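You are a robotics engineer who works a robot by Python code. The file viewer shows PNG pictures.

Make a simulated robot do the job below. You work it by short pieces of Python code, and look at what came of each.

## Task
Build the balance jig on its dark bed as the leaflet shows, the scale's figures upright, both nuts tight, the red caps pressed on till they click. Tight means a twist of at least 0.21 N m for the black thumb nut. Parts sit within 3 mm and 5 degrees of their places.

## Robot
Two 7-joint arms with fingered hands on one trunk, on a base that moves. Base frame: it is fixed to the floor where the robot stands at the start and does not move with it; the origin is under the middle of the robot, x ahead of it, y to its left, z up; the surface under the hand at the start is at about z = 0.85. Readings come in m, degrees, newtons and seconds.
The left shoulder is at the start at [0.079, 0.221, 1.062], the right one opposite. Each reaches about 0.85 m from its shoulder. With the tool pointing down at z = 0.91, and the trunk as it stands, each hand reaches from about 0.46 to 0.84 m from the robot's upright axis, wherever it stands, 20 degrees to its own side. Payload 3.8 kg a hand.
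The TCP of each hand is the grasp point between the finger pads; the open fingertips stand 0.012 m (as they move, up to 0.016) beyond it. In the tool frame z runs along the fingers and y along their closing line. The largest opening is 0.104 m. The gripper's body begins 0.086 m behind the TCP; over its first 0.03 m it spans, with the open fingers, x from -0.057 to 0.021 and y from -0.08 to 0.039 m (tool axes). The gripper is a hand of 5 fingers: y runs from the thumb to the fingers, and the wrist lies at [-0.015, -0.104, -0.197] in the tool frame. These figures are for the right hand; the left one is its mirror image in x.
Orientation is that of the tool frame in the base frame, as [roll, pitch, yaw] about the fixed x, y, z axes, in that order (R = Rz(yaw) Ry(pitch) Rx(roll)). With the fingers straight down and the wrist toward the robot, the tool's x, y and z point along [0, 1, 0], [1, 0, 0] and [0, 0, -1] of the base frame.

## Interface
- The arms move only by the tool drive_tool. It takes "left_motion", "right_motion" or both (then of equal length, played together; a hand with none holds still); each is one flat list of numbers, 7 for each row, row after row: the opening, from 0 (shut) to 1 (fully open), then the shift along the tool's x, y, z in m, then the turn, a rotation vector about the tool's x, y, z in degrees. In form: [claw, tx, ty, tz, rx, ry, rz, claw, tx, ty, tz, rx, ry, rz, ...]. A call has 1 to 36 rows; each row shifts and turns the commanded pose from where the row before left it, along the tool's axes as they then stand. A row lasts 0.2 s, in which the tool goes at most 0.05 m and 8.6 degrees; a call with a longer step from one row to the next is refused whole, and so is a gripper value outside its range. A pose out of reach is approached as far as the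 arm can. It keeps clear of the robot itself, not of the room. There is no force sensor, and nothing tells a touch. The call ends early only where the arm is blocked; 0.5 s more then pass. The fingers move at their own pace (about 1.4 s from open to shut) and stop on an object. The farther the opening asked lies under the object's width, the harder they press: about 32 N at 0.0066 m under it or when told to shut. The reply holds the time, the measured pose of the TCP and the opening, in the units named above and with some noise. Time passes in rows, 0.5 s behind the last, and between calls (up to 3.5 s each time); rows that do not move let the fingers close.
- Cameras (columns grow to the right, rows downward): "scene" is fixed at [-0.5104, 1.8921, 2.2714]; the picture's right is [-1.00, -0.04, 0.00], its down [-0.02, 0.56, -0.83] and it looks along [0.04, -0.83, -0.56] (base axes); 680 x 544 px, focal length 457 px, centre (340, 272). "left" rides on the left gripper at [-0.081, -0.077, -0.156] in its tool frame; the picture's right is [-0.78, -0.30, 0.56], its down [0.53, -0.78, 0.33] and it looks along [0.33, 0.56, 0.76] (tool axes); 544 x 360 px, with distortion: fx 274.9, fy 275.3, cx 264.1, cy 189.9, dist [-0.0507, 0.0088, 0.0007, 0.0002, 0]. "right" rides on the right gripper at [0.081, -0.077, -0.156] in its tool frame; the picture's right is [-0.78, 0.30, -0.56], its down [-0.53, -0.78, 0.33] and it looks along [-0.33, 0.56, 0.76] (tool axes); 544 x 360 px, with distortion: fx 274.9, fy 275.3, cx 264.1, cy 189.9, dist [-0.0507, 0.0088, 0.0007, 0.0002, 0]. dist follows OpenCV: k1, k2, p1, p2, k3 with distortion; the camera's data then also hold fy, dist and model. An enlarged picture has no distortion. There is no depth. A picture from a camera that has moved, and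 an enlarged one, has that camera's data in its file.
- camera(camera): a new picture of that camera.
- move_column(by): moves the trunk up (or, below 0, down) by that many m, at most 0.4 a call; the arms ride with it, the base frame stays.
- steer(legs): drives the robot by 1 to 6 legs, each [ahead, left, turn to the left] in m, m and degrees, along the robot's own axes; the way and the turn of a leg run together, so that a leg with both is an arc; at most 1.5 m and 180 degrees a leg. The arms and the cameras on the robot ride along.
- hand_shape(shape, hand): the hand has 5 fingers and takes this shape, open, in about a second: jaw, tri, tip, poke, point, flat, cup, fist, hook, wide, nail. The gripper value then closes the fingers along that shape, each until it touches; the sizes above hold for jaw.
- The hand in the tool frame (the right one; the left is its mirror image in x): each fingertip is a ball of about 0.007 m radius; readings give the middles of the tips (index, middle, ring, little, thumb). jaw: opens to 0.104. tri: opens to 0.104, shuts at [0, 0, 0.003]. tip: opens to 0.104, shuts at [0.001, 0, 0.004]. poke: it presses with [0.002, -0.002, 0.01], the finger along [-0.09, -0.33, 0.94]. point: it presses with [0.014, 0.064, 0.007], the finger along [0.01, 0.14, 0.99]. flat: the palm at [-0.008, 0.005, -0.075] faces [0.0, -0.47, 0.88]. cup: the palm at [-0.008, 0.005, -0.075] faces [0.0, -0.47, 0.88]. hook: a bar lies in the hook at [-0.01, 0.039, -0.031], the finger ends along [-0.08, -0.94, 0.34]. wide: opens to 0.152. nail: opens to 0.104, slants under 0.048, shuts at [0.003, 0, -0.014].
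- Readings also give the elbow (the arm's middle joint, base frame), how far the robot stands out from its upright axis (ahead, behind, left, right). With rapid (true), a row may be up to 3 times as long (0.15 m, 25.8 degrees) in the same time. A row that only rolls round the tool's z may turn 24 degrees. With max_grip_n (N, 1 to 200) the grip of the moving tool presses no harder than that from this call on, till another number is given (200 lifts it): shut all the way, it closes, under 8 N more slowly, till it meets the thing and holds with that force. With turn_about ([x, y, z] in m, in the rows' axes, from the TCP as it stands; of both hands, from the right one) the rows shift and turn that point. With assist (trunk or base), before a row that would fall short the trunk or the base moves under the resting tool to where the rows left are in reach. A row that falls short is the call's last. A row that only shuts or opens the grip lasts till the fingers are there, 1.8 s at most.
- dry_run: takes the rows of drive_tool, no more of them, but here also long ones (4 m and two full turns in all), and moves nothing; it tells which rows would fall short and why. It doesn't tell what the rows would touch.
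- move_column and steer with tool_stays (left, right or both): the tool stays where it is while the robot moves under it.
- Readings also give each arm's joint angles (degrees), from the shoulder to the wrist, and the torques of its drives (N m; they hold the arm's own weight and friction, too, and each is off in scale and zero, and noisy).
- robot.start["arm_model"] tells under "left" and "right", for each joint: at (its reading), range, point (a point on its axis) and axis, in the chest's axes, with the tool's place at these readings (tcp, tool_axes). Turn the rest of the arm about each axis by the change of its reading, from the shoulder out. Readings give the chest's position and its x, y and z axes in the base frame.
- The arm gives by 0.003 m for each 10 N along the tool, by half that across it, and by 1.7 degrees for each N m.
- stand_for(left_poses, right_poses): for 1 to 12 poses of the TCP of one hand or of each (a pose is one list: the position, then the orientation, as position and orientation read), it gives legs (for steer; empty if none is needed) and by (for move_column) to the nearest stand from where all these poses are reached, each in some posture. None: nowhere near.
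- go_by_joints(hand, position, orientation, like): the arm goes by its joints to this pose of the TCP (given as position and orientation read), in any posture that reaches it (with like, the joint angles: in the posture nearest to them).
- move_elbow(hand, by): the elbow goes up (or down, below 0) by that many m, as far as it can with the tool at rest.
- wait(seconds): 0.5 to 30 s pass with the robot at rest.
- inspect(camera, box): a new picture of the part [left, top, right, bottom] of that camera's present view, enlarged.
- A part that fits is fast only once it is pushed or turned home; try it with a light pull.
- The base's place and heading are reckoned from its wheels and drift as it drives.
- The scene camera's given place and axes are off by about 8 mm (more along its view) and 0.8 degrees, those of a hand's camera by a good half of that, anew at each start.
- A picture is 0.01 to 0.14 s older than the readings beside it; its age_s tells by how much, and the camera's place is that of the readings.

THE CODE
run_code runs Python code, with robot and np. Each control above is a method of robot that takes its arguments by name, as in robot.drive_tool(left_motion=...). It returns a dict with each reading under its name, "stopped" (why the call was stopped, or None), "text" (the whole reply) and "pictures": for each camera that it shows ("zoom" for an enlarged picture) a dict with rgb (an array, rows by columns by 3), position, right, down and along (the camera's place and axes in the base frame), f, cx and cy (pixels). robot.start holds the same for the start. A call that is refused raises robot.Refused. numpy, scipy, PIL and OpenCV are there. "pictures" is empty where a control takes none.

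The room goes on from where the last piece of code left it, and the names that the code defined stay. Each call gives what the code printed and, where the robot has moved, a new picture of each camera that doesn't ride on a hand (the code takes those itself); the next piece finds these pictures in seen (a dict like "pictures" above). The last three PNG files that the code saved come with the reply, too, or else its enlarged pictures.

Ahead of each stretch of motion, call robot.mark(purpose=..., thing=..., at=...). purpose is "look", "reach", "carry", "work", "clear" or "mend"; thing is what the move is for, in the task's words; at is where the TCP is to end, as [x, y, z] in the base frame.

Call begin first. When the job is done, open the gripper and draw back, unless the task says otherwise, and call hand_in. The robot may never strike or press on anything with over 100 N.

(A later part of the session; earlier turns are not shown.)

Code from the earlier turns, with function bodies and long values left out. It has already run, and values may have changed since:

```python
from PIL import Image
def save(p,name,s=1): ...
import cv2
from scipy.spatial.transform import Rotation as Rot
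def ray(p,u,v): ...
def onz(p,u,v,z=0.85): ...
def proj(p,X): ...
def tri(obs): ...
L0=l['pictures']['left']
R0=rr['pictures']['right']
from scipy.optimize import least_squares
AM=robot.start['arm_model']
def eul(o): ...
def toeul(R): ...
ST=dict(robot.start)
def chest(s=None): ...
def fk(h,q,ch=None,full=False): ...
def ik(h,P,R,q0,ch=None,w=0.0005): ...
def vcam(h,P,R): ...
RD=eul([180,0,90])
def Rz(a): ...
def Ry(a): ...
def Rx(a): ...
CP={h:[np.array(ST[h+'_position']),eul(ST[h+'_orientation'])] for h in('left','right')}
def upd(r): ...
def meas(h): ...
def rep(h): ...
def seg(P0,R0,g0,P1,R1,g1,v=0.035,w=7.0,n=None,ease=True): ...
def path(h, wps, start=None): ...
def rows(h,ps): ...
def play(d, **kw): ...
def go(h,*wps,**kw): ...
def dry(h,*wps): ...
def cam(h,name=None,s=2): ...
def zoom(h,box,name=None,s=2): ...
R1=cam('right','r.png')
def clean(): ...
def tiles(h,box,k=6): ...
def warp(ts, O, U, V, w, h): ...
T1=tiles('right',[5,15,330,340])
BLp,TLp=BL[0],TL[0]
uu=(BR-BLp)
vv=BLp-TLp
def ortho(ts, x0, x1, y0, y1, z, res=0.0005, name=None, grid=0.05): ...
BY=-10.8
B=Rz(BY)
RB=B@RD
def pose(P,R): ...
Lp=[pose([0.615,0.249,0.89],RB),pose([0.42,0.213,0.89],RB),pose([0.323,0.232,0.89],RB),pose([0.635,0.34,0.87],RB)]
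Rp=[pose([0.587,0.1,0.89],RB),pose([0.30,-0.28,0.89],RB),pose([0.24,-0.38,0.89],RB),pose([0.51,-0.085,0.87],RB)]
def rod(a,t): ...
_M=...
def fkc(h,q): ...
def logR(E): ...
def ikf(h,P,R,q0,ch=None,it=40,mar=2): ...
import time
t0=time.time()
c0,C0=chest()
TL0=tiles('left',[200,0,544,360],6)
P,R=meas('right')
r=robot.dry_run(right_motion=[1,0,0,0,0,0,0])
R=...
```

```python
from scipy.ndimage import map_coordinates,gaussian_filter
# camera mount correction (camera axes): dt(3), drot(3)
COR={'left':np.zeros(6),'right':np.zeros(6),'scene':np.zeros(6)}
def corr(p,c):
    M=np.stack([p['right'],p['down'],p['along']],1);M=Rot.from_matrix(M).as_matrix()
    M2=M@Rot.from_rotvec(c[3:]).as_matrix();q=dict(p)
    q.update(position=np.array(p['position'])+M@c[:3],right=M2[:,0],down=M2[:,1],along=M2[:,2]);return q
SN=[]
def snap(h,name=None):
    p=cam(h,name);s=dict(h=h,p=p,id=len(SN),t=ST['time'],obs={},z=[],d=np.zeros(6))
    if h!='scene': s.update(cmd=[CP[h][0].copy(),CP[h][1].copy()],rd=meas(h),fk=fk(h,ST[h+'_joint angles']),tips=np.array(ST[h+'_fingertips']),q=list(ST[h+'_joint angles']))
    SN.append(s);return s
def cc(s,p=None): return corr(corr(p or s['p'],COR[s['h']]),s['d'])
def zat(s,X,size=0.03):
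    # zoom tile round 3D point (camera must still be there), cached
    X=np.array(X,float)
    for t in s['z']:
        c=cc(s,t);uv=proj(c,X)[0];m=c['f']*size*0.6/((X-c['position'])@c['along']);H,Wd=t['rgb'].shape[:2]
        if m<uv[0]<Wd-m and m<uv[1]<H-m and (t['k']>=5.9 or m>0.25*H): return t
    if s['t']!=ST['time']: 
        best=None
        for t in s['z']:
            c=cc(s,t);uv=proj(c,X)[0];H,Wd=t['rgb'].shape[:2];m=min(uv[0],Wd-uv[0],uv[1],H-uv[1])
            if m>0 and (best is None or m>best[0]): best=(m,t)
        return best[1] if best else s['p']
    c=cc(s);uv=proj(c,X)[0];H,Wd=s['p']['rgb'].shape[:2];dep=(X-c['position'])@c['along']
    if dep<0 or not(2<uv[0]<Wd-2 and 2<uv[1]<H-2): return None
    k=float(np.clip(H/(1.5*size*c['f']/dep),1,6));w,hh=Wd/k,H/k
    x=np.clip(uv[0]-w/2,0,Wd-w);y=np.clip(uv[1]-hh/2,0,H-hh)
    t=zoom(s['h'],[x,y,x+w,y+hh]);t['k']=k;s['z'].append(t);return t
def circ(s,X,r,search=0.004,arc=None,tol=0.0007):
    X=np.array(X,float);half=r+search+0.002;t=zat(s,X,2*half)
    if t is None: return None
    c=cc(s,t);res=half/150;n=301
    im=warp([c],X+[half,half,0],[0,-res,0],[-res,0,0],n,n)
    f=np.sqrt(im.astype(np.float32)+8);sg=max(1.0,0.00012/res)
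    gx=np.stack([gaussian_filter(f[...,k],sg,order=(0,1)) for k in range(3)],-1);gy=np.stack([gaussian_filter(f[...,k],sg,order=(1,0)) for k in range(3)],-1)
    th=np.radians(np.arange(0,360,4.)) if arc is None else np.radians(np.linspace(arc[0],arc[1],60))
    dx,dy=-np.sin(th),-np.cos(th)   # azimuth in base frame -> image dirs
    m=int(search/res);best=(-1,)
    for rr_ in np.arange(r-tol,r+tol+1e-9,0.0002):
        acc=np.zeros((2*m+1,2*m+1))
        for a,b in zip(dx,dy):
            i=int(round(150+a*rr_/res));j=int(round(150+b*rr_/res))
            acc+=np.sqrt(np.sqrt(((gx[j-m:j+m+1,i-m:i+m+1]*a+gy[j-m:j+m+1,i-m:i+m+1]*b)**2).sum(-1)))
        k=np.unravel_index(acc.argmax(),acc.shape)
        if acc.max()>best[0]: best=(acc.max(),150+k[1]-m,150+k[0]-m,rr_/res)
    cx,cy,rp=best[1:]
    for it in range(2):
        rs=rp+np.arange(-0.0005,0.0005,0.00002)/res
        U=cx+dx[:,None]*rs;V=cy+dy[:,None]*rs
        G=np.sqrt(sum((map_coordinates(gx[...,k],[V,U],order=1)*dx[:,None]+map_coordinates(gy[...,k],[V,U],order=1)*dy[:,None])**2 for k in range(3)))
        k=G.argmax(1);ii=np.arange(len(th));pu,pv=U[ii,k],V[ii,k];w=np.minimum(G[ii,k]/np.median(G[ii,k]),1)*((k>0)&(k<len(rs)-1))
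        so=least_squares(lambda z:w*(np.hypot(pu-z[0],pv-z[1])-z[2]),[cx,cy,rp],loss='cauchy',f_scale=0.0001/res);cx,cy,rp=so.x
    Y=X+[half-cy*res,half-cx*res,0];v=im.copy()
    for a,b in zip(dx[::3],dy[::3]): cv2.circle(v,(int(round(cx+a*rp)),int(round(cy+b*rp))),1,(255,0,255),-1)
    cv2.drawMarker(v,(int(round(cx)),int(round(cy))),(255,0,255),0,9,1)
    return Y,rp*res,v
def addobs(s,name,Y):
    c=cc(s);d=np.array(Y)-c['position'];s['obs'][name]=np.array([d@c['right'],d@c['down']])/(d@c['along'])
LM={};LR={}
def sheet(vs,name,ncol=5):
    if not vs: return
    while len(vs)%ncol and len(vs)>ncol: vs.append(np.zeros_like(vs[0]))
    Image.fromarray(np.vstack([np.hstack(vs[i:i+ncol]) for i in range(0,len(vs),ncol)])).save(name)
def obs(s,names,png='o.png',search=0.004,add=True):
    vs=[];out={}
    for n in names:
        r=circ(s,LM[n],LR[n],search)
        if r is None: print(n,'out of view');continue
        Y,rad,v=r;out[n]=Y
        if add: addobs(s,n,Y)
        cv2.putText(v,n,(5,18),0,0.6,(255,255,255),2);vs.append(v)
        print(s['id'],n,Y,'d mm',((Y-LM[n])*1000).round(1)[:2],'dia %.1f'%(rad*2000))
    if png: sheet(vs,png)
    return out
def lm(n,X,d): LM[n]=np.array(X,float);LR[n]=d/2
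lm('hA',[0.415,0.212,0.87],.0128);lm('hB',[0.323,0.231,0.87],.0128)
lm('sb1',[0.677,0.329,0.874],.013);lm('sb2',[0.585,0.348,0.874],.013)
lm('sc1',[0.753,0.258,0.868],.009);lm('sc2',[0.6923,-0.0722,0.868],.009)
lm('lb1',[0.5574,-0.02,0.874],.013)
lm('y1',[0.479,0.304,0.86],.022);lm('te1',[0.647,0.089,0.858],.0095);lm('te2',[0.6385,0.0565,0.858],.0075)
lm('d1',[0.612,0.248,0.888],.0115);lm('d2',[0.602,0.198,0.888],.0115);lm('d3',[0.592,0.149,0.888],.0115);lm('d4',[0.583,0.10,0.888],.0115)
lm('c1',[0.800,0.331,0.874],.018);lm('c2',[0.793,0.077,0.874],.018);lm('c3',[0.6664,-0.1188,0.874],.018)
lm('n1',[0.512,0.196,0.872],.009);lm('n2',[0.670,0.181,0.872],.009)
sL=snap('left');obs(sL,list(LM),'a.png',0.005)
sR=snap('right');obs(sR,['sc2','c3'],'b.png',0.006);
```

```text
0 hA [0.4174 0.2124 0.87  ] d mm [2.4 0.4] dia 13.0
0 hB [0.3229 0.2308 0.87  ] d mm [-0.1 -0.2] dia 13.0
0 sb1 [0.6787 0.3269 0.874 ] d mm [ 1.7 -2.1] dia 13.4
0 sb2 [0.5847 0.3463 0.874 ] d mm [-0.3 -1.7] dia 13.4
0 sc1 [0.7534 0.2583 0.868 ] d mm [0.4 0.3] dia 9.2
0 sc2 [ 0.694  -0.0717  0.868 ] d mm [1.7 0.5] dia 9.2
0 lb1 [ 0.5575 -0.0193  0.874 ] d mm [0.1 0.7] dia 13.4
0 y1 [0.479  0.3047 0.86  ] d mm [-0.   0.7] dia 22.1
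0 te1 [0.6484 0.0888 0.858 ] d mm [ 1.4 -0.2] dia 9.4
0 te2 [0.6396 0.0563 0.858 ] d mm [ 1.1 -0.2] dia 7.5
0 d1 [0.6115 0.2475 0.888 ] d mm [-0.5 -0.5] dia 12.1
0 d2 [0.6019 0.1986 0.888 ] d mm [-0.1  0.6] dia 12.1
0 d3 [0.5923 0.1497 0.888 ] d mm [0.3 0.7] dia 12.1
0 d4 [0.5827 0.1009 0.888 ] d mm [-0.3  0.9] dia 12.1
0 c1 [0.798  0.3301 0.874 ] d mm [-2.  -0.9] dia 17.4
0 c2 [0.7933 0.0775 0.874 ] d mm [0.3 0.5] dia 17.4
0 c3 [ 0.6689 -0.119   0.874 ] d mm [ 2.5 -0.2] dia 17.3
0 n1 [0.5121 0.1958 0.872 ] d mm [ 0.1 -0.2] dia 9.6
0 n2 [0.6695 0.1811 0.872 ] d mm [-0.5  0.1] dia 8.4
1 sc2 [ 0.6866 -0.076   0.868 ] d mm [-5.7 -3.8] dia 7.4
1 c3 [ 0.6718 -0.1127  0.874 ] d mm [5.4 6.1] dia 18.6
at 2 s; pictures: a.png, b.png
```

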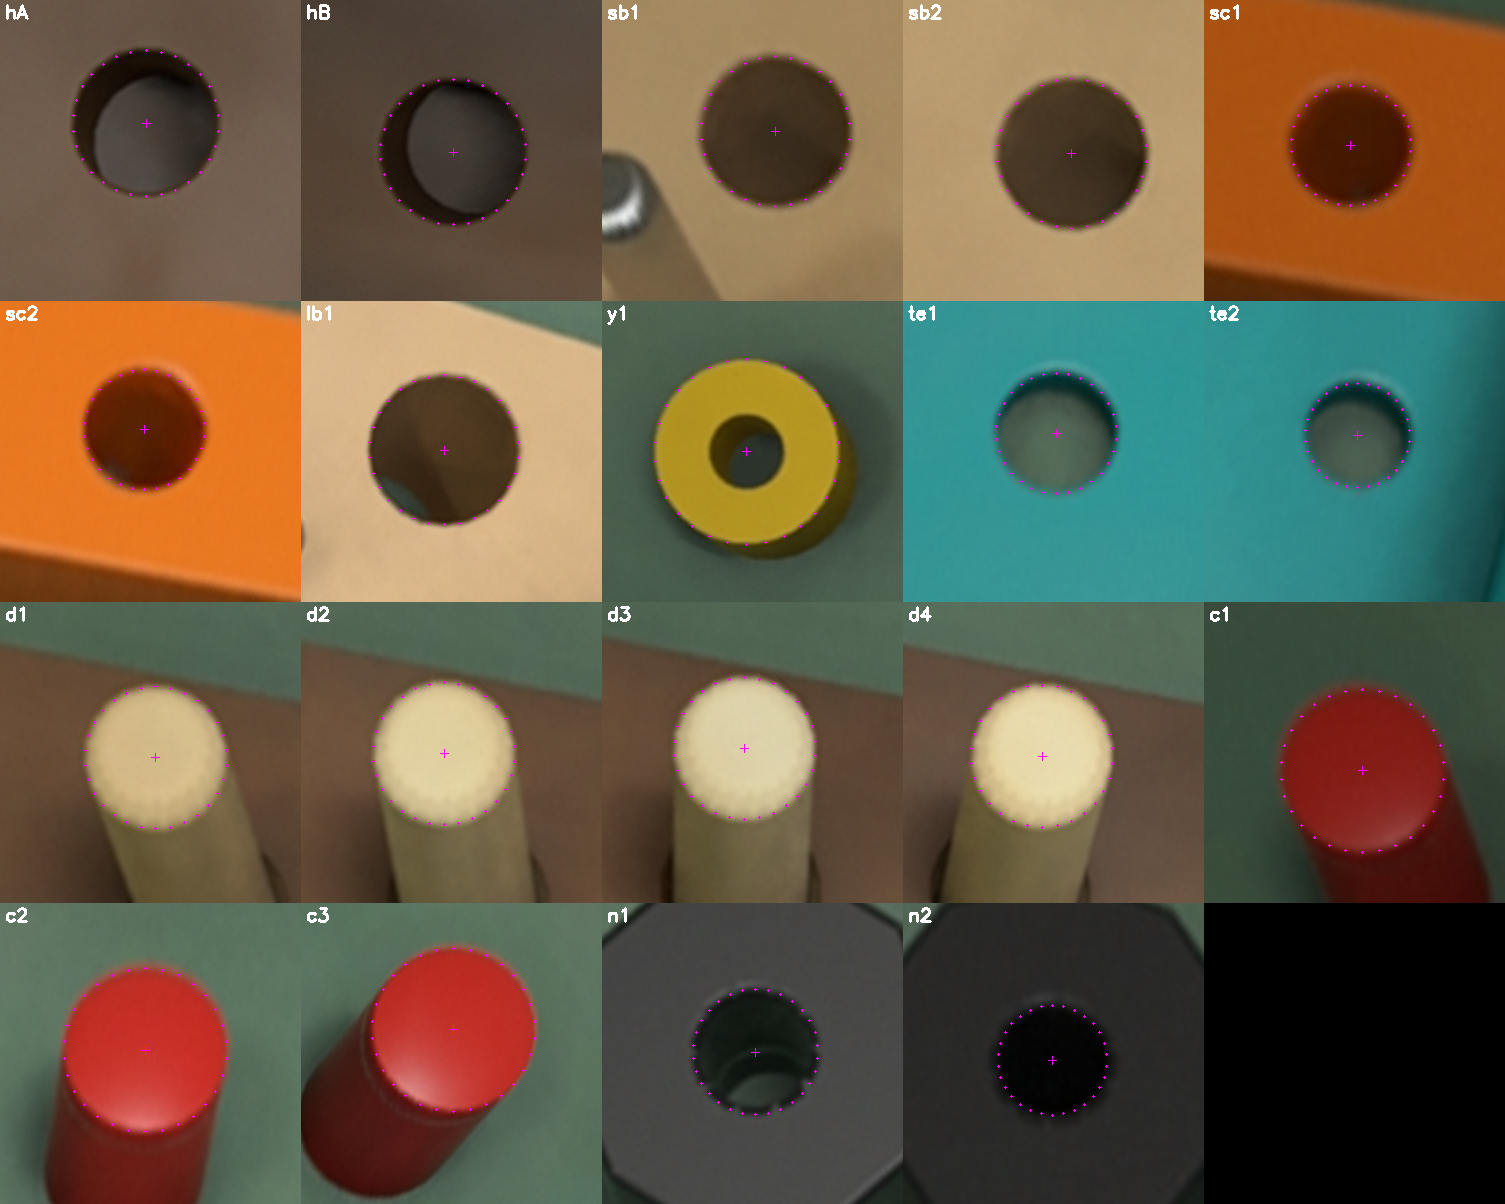

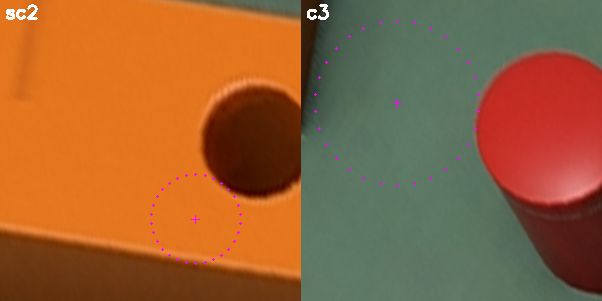

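```python
sR['obs']={};obs(sR,['sc2','c3'],'b.png',0.015)
robot.mark(purpose='reach',thing='dowels',at=[0.611,0.247,0.885])
def resync():
    for h in('left','right'): CP[h]=list(meas(h))
r=upd(robot.move_column(by=0.14));print(r['text'])
r=upd(robot.hand_shape(shape='tri',hand='left'))
r=upd(robot.hand_shape(shape='tri',hand='right'));print(r['text'])
print(CP)
resync()
sL=snap('left','l.png');sR=snap('right','r.png')
print(sL['p']['position']-SN[0]['p']['position'],sR['p']['position']-SN[1]['p']['position'])
```

```text
1 sc2 [ 0.693  -0.0811  0.868 ] d mm [ 0.7 -8.9] dia 9.3
1 c3 [ 0.6689 -0.1302  0.874 ] d mm [  2.5 -11.4] dia 17.2
time: 4.7
left_position: [0.4208, 0.2352, 1.3031]
left_orientation: [-179.8, -0.1, 90.0]
left_width: 0.1034
left_shape: jaw
left_fingertips: [[-0.006, 0.0577, 0.0028], [0.0111, 0.0591, 0.0043], [0.028, 0.0604, 0.0001], [0.0426, 0.0569, -0.0189], [-0.0008, -0.0593, 0.0014]]
left_joint angles: [100.8, 54.8, -44.1, 110.1, 80.0, -114.5, 46.3]
left_joint torques: [11.33, -1.29, 5.42, -1.92, -0.55, 0.49, 0.02]
left_elbow: [0.2126, 0.4471, 1.2581]
right_position: [0.4086, -0.431, 1.3452]
right_orientation: [168.9, 4.9, 90.3]
right_width: 0.1038
right_shape: jaw
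right_fingertips: [[0.0054, 0.0582, 0.0021], [-0.0111, 0.0585, 0.0041], [-0.0281, 0.0582, -0.0002], [-0.0429, 0.0567, -0.0189], [0.0009, -0.0588, 0.0023]]
right_joint angles: [85.2, 74.0, -20.0, 102.0, 76.3, -106.8, 13.0]
right_joint torques: [5.52, 1.62, 5.65, -0.27, -0.2, 0.57, -0.16]
right_elbow: [0.1214, -0.4979, 1.2291]
trunk travel left (down, up): [-0.29, 0.166]
robot x, y, heading: [-0.001, -0.0008, -0.1]
stands out: [0.497, 0.325, 0.527, 0.568]
chest position: [-0.009, -0.001, 1.2197]
chest axes: [[0.9973, 0.0, -0.0731], [0.0, 1.0, 0.0001], [0.0731, -0.0001, 0.9973]]
time: 6.5
left_position: [0.4221, 0.2352, 1.3048]
left_orientation: [-179.9, -0.1, 90.0]
left_width: 0.102
left_shape: tri
left_fingertips: [[-0.0087, 0.058, 0.003], [0.0082, 0.0593, 0.0043], [0.0247, -0.0073, -0.0564], [0.0362, -0.0077, -0.0618], [0.0002, -0.0606, 0.0018]]
left_joint angles: [101.0, 54.6, -44.0, 110.0, 80.1, -114.7, 46.3]
left_joint torques: [10.87, -0.89, 5.31, -1.56, -0.56, 0.52, 0.01]
left_elbow: [0.2109, 0.4462, 1.2623]
right_position: [0.4091, -0.4304, 1.3443]
right_orientation: [168.9, 4.9, 90.3]
right_width: 0.1021
right_shape: tri
right_fingertips: [[0.0089, 0.0577, 0.0032], [-0.0087, 0.0591, 0.0034], [-0.025, -0.0074, -0.0512], [-0.0374, -0.01, -0.0574], [0.0009, -0.0588, 0.0023]]
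right_joint angles: [85.6, 73.8, -20.2, 101.8, 76.2, -107.1, 12.9]
right_joint torques: [5.83, 1.51, 5.57, -0.02, -0.13, 0.55, -0.12]
right_elbow: [0.1242, -0.5001, 1.2286]
trunk travel left (down, up): [-0.29, 0.166]
robot x, y, heading: [-0.0009, -0.0008, -0.1]
stands out: [0.497, 0.325, 0.527, 0.568]
chest position: [-0.0079, -0.0006, 1.2193]
chest axes: [[0.9973, 0.0, -0.0738], [0.0, 1.0, 0.0], [0.0738, 0.0, 0.9973]]
{'left': [array([0.4203, 0.2367, 1.1635]), array([[ 0.,  1., -0.],
       [ 1., -0.,  0.],
       [ 0., -0., -1.]])], 'right': [array([ 0.41 , -0.43 ,  1.205]), array([[-0.009 ,  0.9815,  0.1913],
       [ 0.9961,  0.0257, -0.0849],
       [-0.0883,  0.1898, -0.9778]])]}
[-0.0014 -0.0001  0.1401] [-0.0011  0.0005  0.1388]
at 7 s; pictures: scene, b.png, l.png, r.png
```

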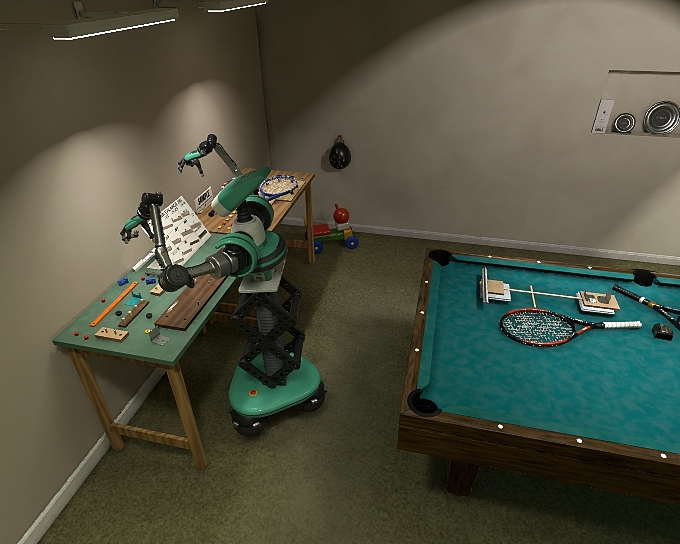

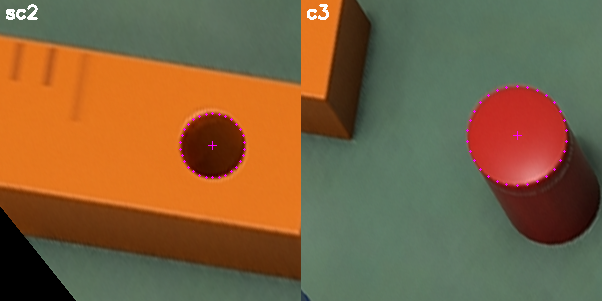

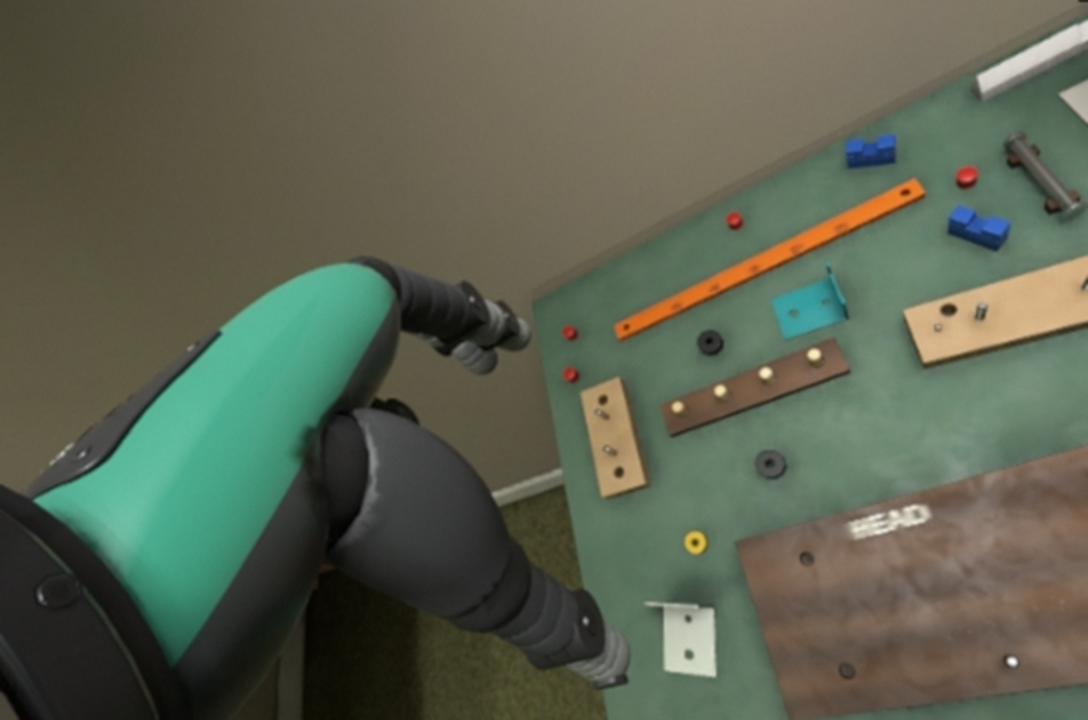

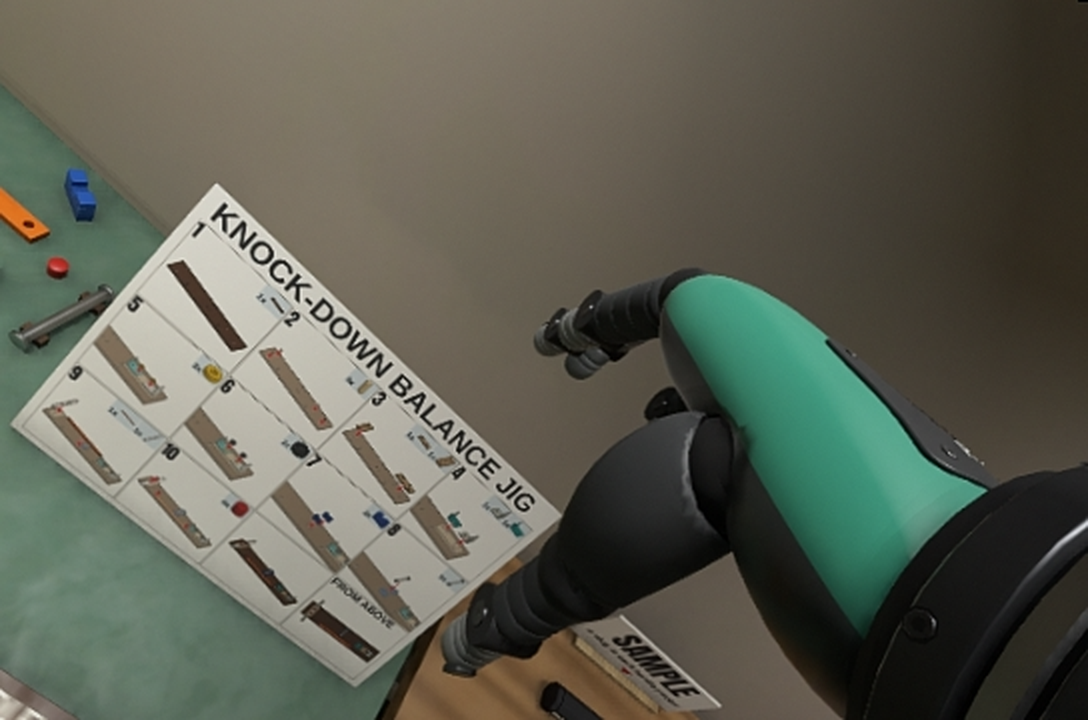

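```python
T2=tiles('right',[130,220,290,345])
im=warp(T2,TLp,uu/2400,vv/1700,2500,1750);Image.fromarray(im[150:1750,1150:2500]).save('c.png')
obs(sR,['sc2','c3'],None,0.016)
lm('c4',[0.742,0.348,0.874],.018);lm('st1',[0.412,0.346,0.858],.0075);lm('st2',[0.383,0.36,0.858],.0095)
obs(sL,list(LM),'a.png',0.007);
```

```text
3 sc2 [ 0.694  -0.0802  0.868 ] d mm [ 1.7 -8. ] dia 9.3
3 c3 [ 0.6701 -0.1294  0.874 ] d mm [  3.7 -10.6] dia 17.3
2 hA [0.4157 0.2113 0.87  ] d mm [ 0.7 -0.7] dia 13.0
2 hB [0.3211 0.2298 0.87  ] d mm [-1.9 -1.2] dia 12.9
2 sb1 [0.6771 0.3264 0.874 ] d mm [ 0.1 -2.6] dia 13.4
2 sb2 [0.5833 0.3456 0.874 ] d mm [-1.7 -2.4] dia 13.4
2 sc1 [0.7527 0.258  0.868 ] d mm [-0.3 -0. ] dia 9.2
2 sc2 [ 0.6943 -0.0735  0.868 ] d mm [ 2.  -1.3] dia 9.2
2 lb1 [ 0.5566 -0.0207  0.874 ] d mm [-0.8 -0.7] dia 13.5
2 y1 [0.4772 0.3039 0.86  ] d mm [-1.8 -0.1] dia 22.2
2 te1 [0.6476 0.0878 0.858 ] d mm [ 0.6 -1.2] dia 9.5
2 te2 [0.6389 0.0552 0.858 ] d mm [ 0.4 -1.3] dia 7.6
2 d1 [0.6101 0.247  0.888 ] d mm [-1.9 -1. ] dia 12.0
2 d2 [0.6006 0.198  0.888 ] d mm [-1.4 -0. ] dia 12.0
2 d3 [0.5911 0.149  0.888 ] d mm [-0.9  0. ] dia 12.0
2 d4 [0.5816 0.1    0.888 ] d mm [-1.4  0. ] dia 12.0
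2 c1 [0.7977 0.3302 0.874 ] d mm [-2.3 -0.8] dia 17.5
2 c2 [0.7939 0.0765 0.874 ] d mm [ 0.9 -0.5] dia 17.4
2 c3 [ 0.6696 -0.1214  0.874 ] d mm [ 3.2 -2.6] dia 17.4
2 n1 [0.511  0.1951 0.872 ] d mm [-1.  -0.9] dia 9.6
2 n2 [0.6685 0.1804 0.872 ] d mm [-1.5 -0.6] dia 8.5
2 c4 [0.7389 0.3536 0.874 ] d mm [-3.1  5.6] dia 17.5
2 st1 [0.4125 0.3464 0.858 ] d mm [0.5 0.4] dia 7.7
2 st2 [0.3821 0.3609 0.858 ] d mm [-0.9  0.9] dia 9.7
at 7 s; pictures: c.png, a.png
```

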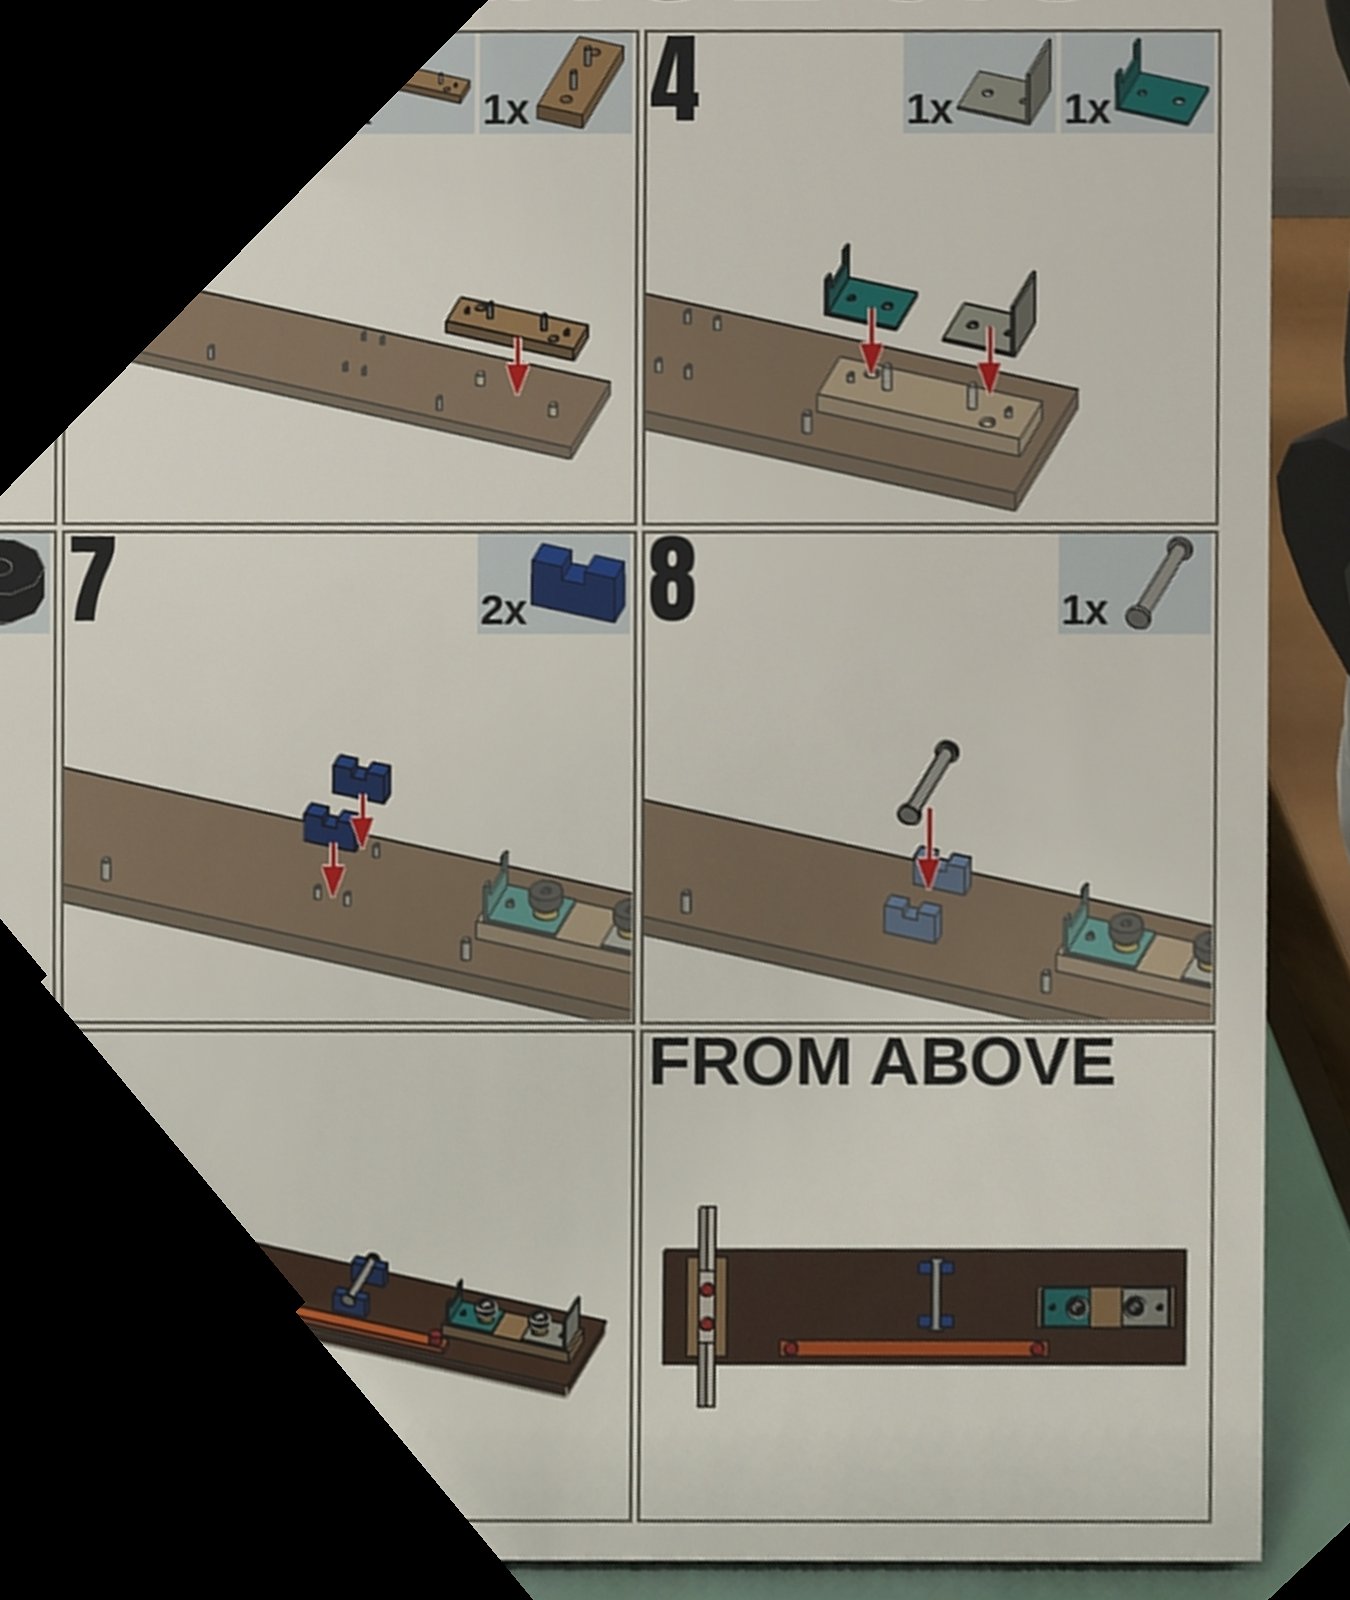

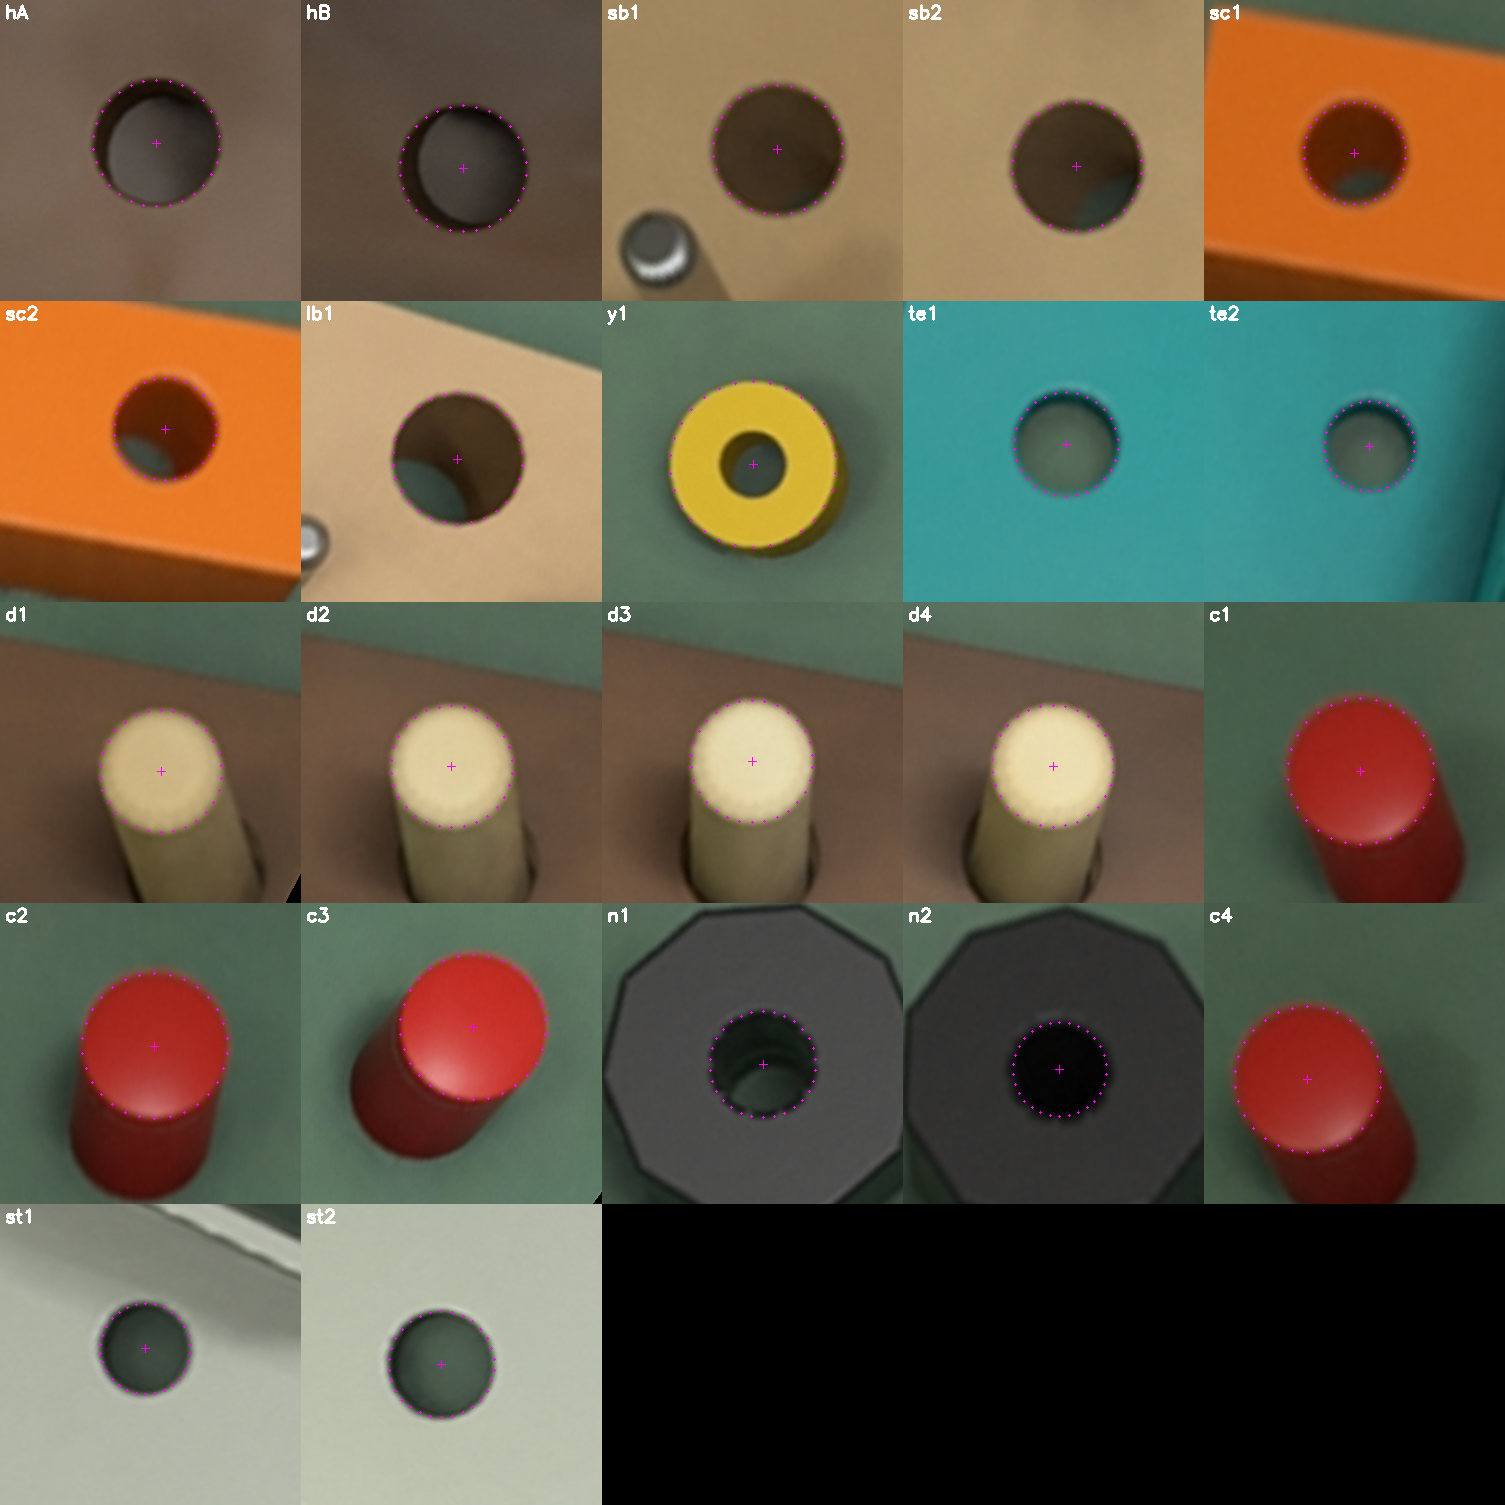

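```python
def RY(a): return Rz(a)@RD
def dryp(h,wps):
    ps=[(np.array(P,float),R,1.0) for P,R in wps]
    r=robot.dry_run(**{h+'_motion':rows(h,ps)});print(h,r['text'].split('fingertips')[0][:700])
def sim(h,wps,q=None,ch=None,start=None):
    q=np.array(ST[h+'_joint angles'] if q is None else q);P,R=start or CP[h]
    for P1,R1 in wps:
        worst=0
        for p,r,g in seg(P,R,0,P1,R1,0,0.05,10):
            q,e=ikf(h,p,r,q,ch);worst=max(worst,e)
        P,R=np.array(P1,float),R1;c,C=ch or chest();el=C@fkc(h,np.radians(q))[2][3]+c
        print(np.array(P1),'q',q.round().tolist(),'err %.4f worst %.4f'%(e,worst),'elbow',el.round(2))
    return q
for y in(30,45):
  wr=[([0.48,-0.05,1.03],RY(y)),([0.582,0.10,0.88],RY(y)),([0.582,0.10,0.95],RY(y)),([0.30,-0.275,0.95],RY(y)),([0.30,-0.275,0.88],RY(y)),([0.591,0.149,0.95],RY(y)),([0.591,0.149,0.88],RY(y)),([0.247,-0.395,0.95],RY(y)),([0.247,-0.395,0.88],RY(y))]
  dryp('right',wr);sim('right',wr)
  wl=[([0.61,0.247,0.96],RY(-y)),([0.61,0.247,0.88],RY(-y)),([0.416,0.212,0.94],RY(-y)),([0.416,0.212,0.88],RY(-y)),([0.60,0.198,0.88],RY(-y)),([0.322,0.23,0.94],RY(-y)),([0.322,0.23,0.88],RY(-y))]
  dryp('left',wl);sim('left',wl)
```

```text
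right right hand would fall short: row 4, 5 (row 4: joint 4 at its end (1 is at the shoulder); short by 0.082 m and 0.0 degrees; another posture of the arm reaches the last pose; with assist the robot looks for a place from which the rows are in reach)
right 
[ 0.48 -0.05  1.03] q [62.0, 38.0, -53.0, 116.0, 52.0, -83.0, 33.0] err 0.0000 worst 0.0001 elbow [ 0.25 -0.38  1.1 ]
[0.582 0.1   0.88 ] q [63.0, 5.0, -67.0, 67.0, 37.0, -60.0, 28.0] err 0.0001 worst 0.0001 elbow [ 0.29 -0.22  1.07]
[0.582 0.1   0.95 ] q [68.0, 5.0, -64.0, 72.0, 40.0, -68.0, 28.0] err 0.0000 worst 0.0000 elbow [ 0.3  -0.22  1.1 ]
[ 0.3   -0.275  0.95 ] q [37.0, 114.0, -58.0, 142.0, 85.0, -24.0, 5.0] err 0.0225 worst 0.0225 elbow [-0.01 -0.5   1.31]
[ 0.3   -0.275  0.88 ] q [39.0, 106.0, -73.0, 142.0, 43.0, -22.0, 34.0] err 0.0001 worst 0.0130 elbow [ 0.01 -0.51  1.27]
[0.591 0.149 0.95 ] q [73.0, -4.0, -68.0, 58.0, 42.0, -64.0, 29.0] err 0.0000 worst 0.0001 elbow [ 0.31 -0.17  1.12]
[0.591 0.149 0.88 ] q [68.0, -6.0, -71.0, 52.0, 39.0, -56.0, 29.0] err 0.0001 worst 0.0001 elbow [ 0.29 -0.17  1.1 ]
[ 0.247 -0.395  0.95 ] q [59.0, 134.0, -86.0, 138.0, 124.0, -28.0, -51.0] err 0.0000 worst 0.0048 elbow [-0.11 -0.45  1.32]
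[ 0.247 -0.395  0.88 ] q [56.0, 124.0, -96.0, 132.0, 120.0, -17.0, -54.0] err 0.0001 worst 0.0001 elbow [-0.08 -0.48  1.3 ]
left left hand would fall short: row 6, 7 (row 6: joint 4 at its end (1 is at the shoulder); short by 0.02 m and 0.0 degrees; another posture of the arm reaches the last pose; with assist the robot looks for a place from which the rows are in reach)
left 
[0.61  0.247 0.96 ] q [65.0, 50.0, -57.0, 82.0, 73.0, -60.0, -5.0] err 0.0001 worst 0.0001 elbow [0.22 0.43 1.13]
[0.61  0.247 0.88 ] q [59.0, 47.0, -59.0, 77.0, 72.0, -51.0, -8.0] err 0.0000 worst 0.0000 elbow [0.22 0.42 1.1 ]
[0.416 0.212 0.94 ] q [48.0, 80.0, -57.0, 130.0, 62.0, -50.0, 24.0] err 0.0000 worst 0.0000 elbow [0.1  0.5  1.17]
[0.416 0.212 0.88 ] q [43.0, 77.0, -62.0, 126.0, 52.0, -44.0, 26.0] err 0.0000 worst 0.0000 elbow [0.1  0.5  1.15]
[0.6   0.198 0.88 ] q [59.0, 45.0, -61.0, 82.0, 65.0, -52.0, 1.0] err 0.0001 worst 0.0001 elbow [0.22 0.41 1.1 ]
[0.322 0.23  0.94 ] q [38.0, 100.0, -55.0, 142.0, 66.0, -36.0, 24.0] err 0.0203 worst 0.0203 elbow [0.03 0.51 1.25]
[0.322 0.23  0.88 ] q [31.0, 96.0, -62.0, 142.0, 39.0, -33.0, 41.0] err 0.0001 worst 0.0113 elbow [0.04 0.51 1.23]
right every row is in reach
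right 
[ 0.48 -0.05  1.03] q [61.0, 38.0, -50.0, 112.0, 62.0, -79.0, 15.0] err 0.0000 worst 0.0001 elbow [ 0.25 -0.39  1.1 ]
[0.582 0.1   0.88 ] q [63.0, 5.0, -64.0, 63.0, 48.0, -57.0, 5.0] err 0.0002 worst 0.0002 elbow [ 0.29 -0.22  1.07]
[0.582 0.1   0.95 ] q [68.0, 6.0, -61.0, 68.0, 51.0, -65.0, 8.0] err 0.0000 worst 0.0000 elbow [ 0.3  -0.23  1.1 ]
[ 0.3   -0.275  0.95 ] q [34.0, 117.0, -55.0, 142.0, 105.0, -23.0, -25.0] err 0.0025 worst 0.0025 elbow [-0.01 -0.49  1.32]
[ 0.3   -0.275  0.88 ] q [23.0, 108.0, -57.0, 137.0, 81.0, -16.0, -10.0] err 0.0002 worst 0.0002 elbow [ 0.03 -0.51  1.28]
[0.591 0.149 0.95 ] q [69.0, -5.0, -58.0, 55.0, 46.0, -63.0, 5.0] err 0.0000 worst 0.0001 elbow [ 0.3  -0.17  1.11]
[0.591 0.149 0.88 ] q [64.0, -7.0, -60.0, 49.0, 45.0, -55.0, 2.0] err 0.0001 worst 0.0001 elbow [ 0.29 -0.16  1.09]
[ 0.247 -0.395  0.95 ] q [54.0, 130.0, -81.0, 132.0, 138.0, -36.0, -74.0] err 0.0001 worst 0.0002 elbow [-0.09 -0.46  1.33]
[ 0.247 -0.395  0.88 ] q [53.0, 121.0, -91.0, 127.0, 136.0, -27.0, -79.0] err 0.0001 worst 0.0001 elbow [-0.06 -0.49  1.3 ]
left every row is in reach
left 
[0.61  0.247 0.96 ] q [65.0, 47.0, -54.0, 74.0, 84.0, -64.0, -28.0] err 0.0001 worst 0.0001 elbow [0.23 0.42 1.13]
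[0.61  0.247 0.88 ] q [59.0, 44.0, -56.0, 69.0, 84.0, -56.0, -33.0] err 0.0001 worst 0.0001 elbow [0.23 0.41 1.1 ]
[0.416 0.212 0.94 ] q [46.0, 79.0, -54.0, 125.0, 78.0, -49.0, -1.0] err 0.0000 worst 0.0001 elbow [0.1  0.5  1.17]
[0.416 0.212 0.88 ] q [41.0, 76.0, -58.0, 121.0, 71.0, -42.0, -2.0] err 0.0000 worst 0.0000 elbow [0.1  0.5  1.15]
[0.6   0.198 0.88 ] q [58.0, 42.0, -57.0, 75.0, 78.0, -55.0, -24.0] err 0.0001 worst 0.0001 elbow [0.23 0.4  1.09]
[0.322 0.23  0.94 ] q [39.0, 102.0, -56.0, 142.0, 80.0, -33.0, -0.0] err 0.0013 worst 0.0013 elbow [0.02 0.51 1.26]
[0.322 0.23  0.88 ] q [33.0, 96.0, -62.0, 137.0, 65.0, -28.0, 6.0] err 0.0000 worst 0.0001 elbow [0.04 0.51 1.23]
at 7 s; pictures: scene
```

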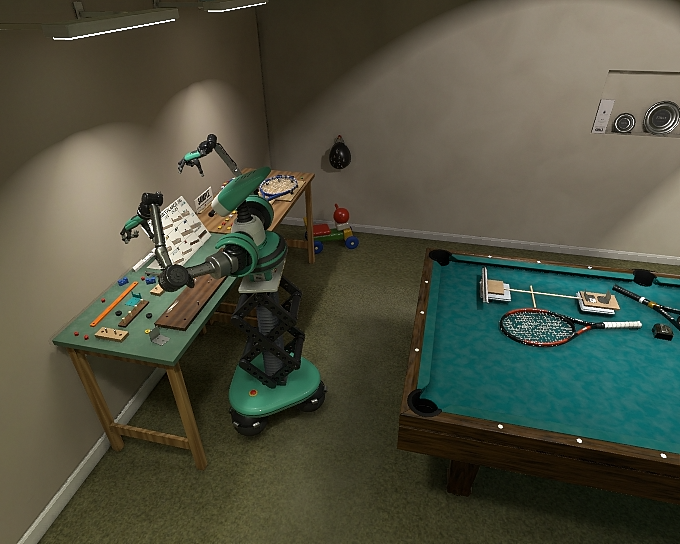

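```python
robot.mark(purpose='reach',thing='dowels',at=[0.610,0.247,0.885])
pl=path('left',[dict(P=[0.610,0.247,0.95],R=RY(-50),g=0.3,n=15)])
pr=path('right',[dict(P=[0.48,-0.04,1.02],R=RY(50),g=0.3,n=15)])
r=play({'left':pl,'right':pr})
print(ST['left_fingertips'],ST['right_fingertips'],ST['chest position'])
sL=snap('left','l.png');sR=snap('right','r.png')
```

```text
left t 10.2 P [0.6087 0.2464 0.9507] o [-180.0, 0.0, 40.0] err mm [-1.3 -0.6  0.7] deg [0. 0. 0.] w 0.0314 q [69.0, 47.0, -60.0, 72.0, 91.0, -63.0, -35.0]
right t 10.2 P [ 0.4781 -0.0411  1.0196] o [-179.9, 0.0, 140.1] err mm [-1.9 -1.1 -0.4] deg [-0.1  0.1  0.1] w 0.0317 q [61.0, 37.0, -51.0, 111.0, 64.0, -77.0, 9.0]
[[-0.009, 0.0227, 0.0038], [0.0093, 0.0228, 0.0036], [0.0251, -0.0072, -0.0554], [0.0362, -0.0077, -0.0618], [0.0003, -0.023, 0.0028]] [[0.009, 0.0216, 0.0037], [-0.0094, 0.0229, 0.0033], [-0.0256, -0.0074, -0.0547], [-0.037, -0.008, -0.0615], [0.0008, -0.0238, 0.0037]] [-0.0085, -0.0004, 1.2184]
at 10 s; pictures: scene, l.png, r.png
```

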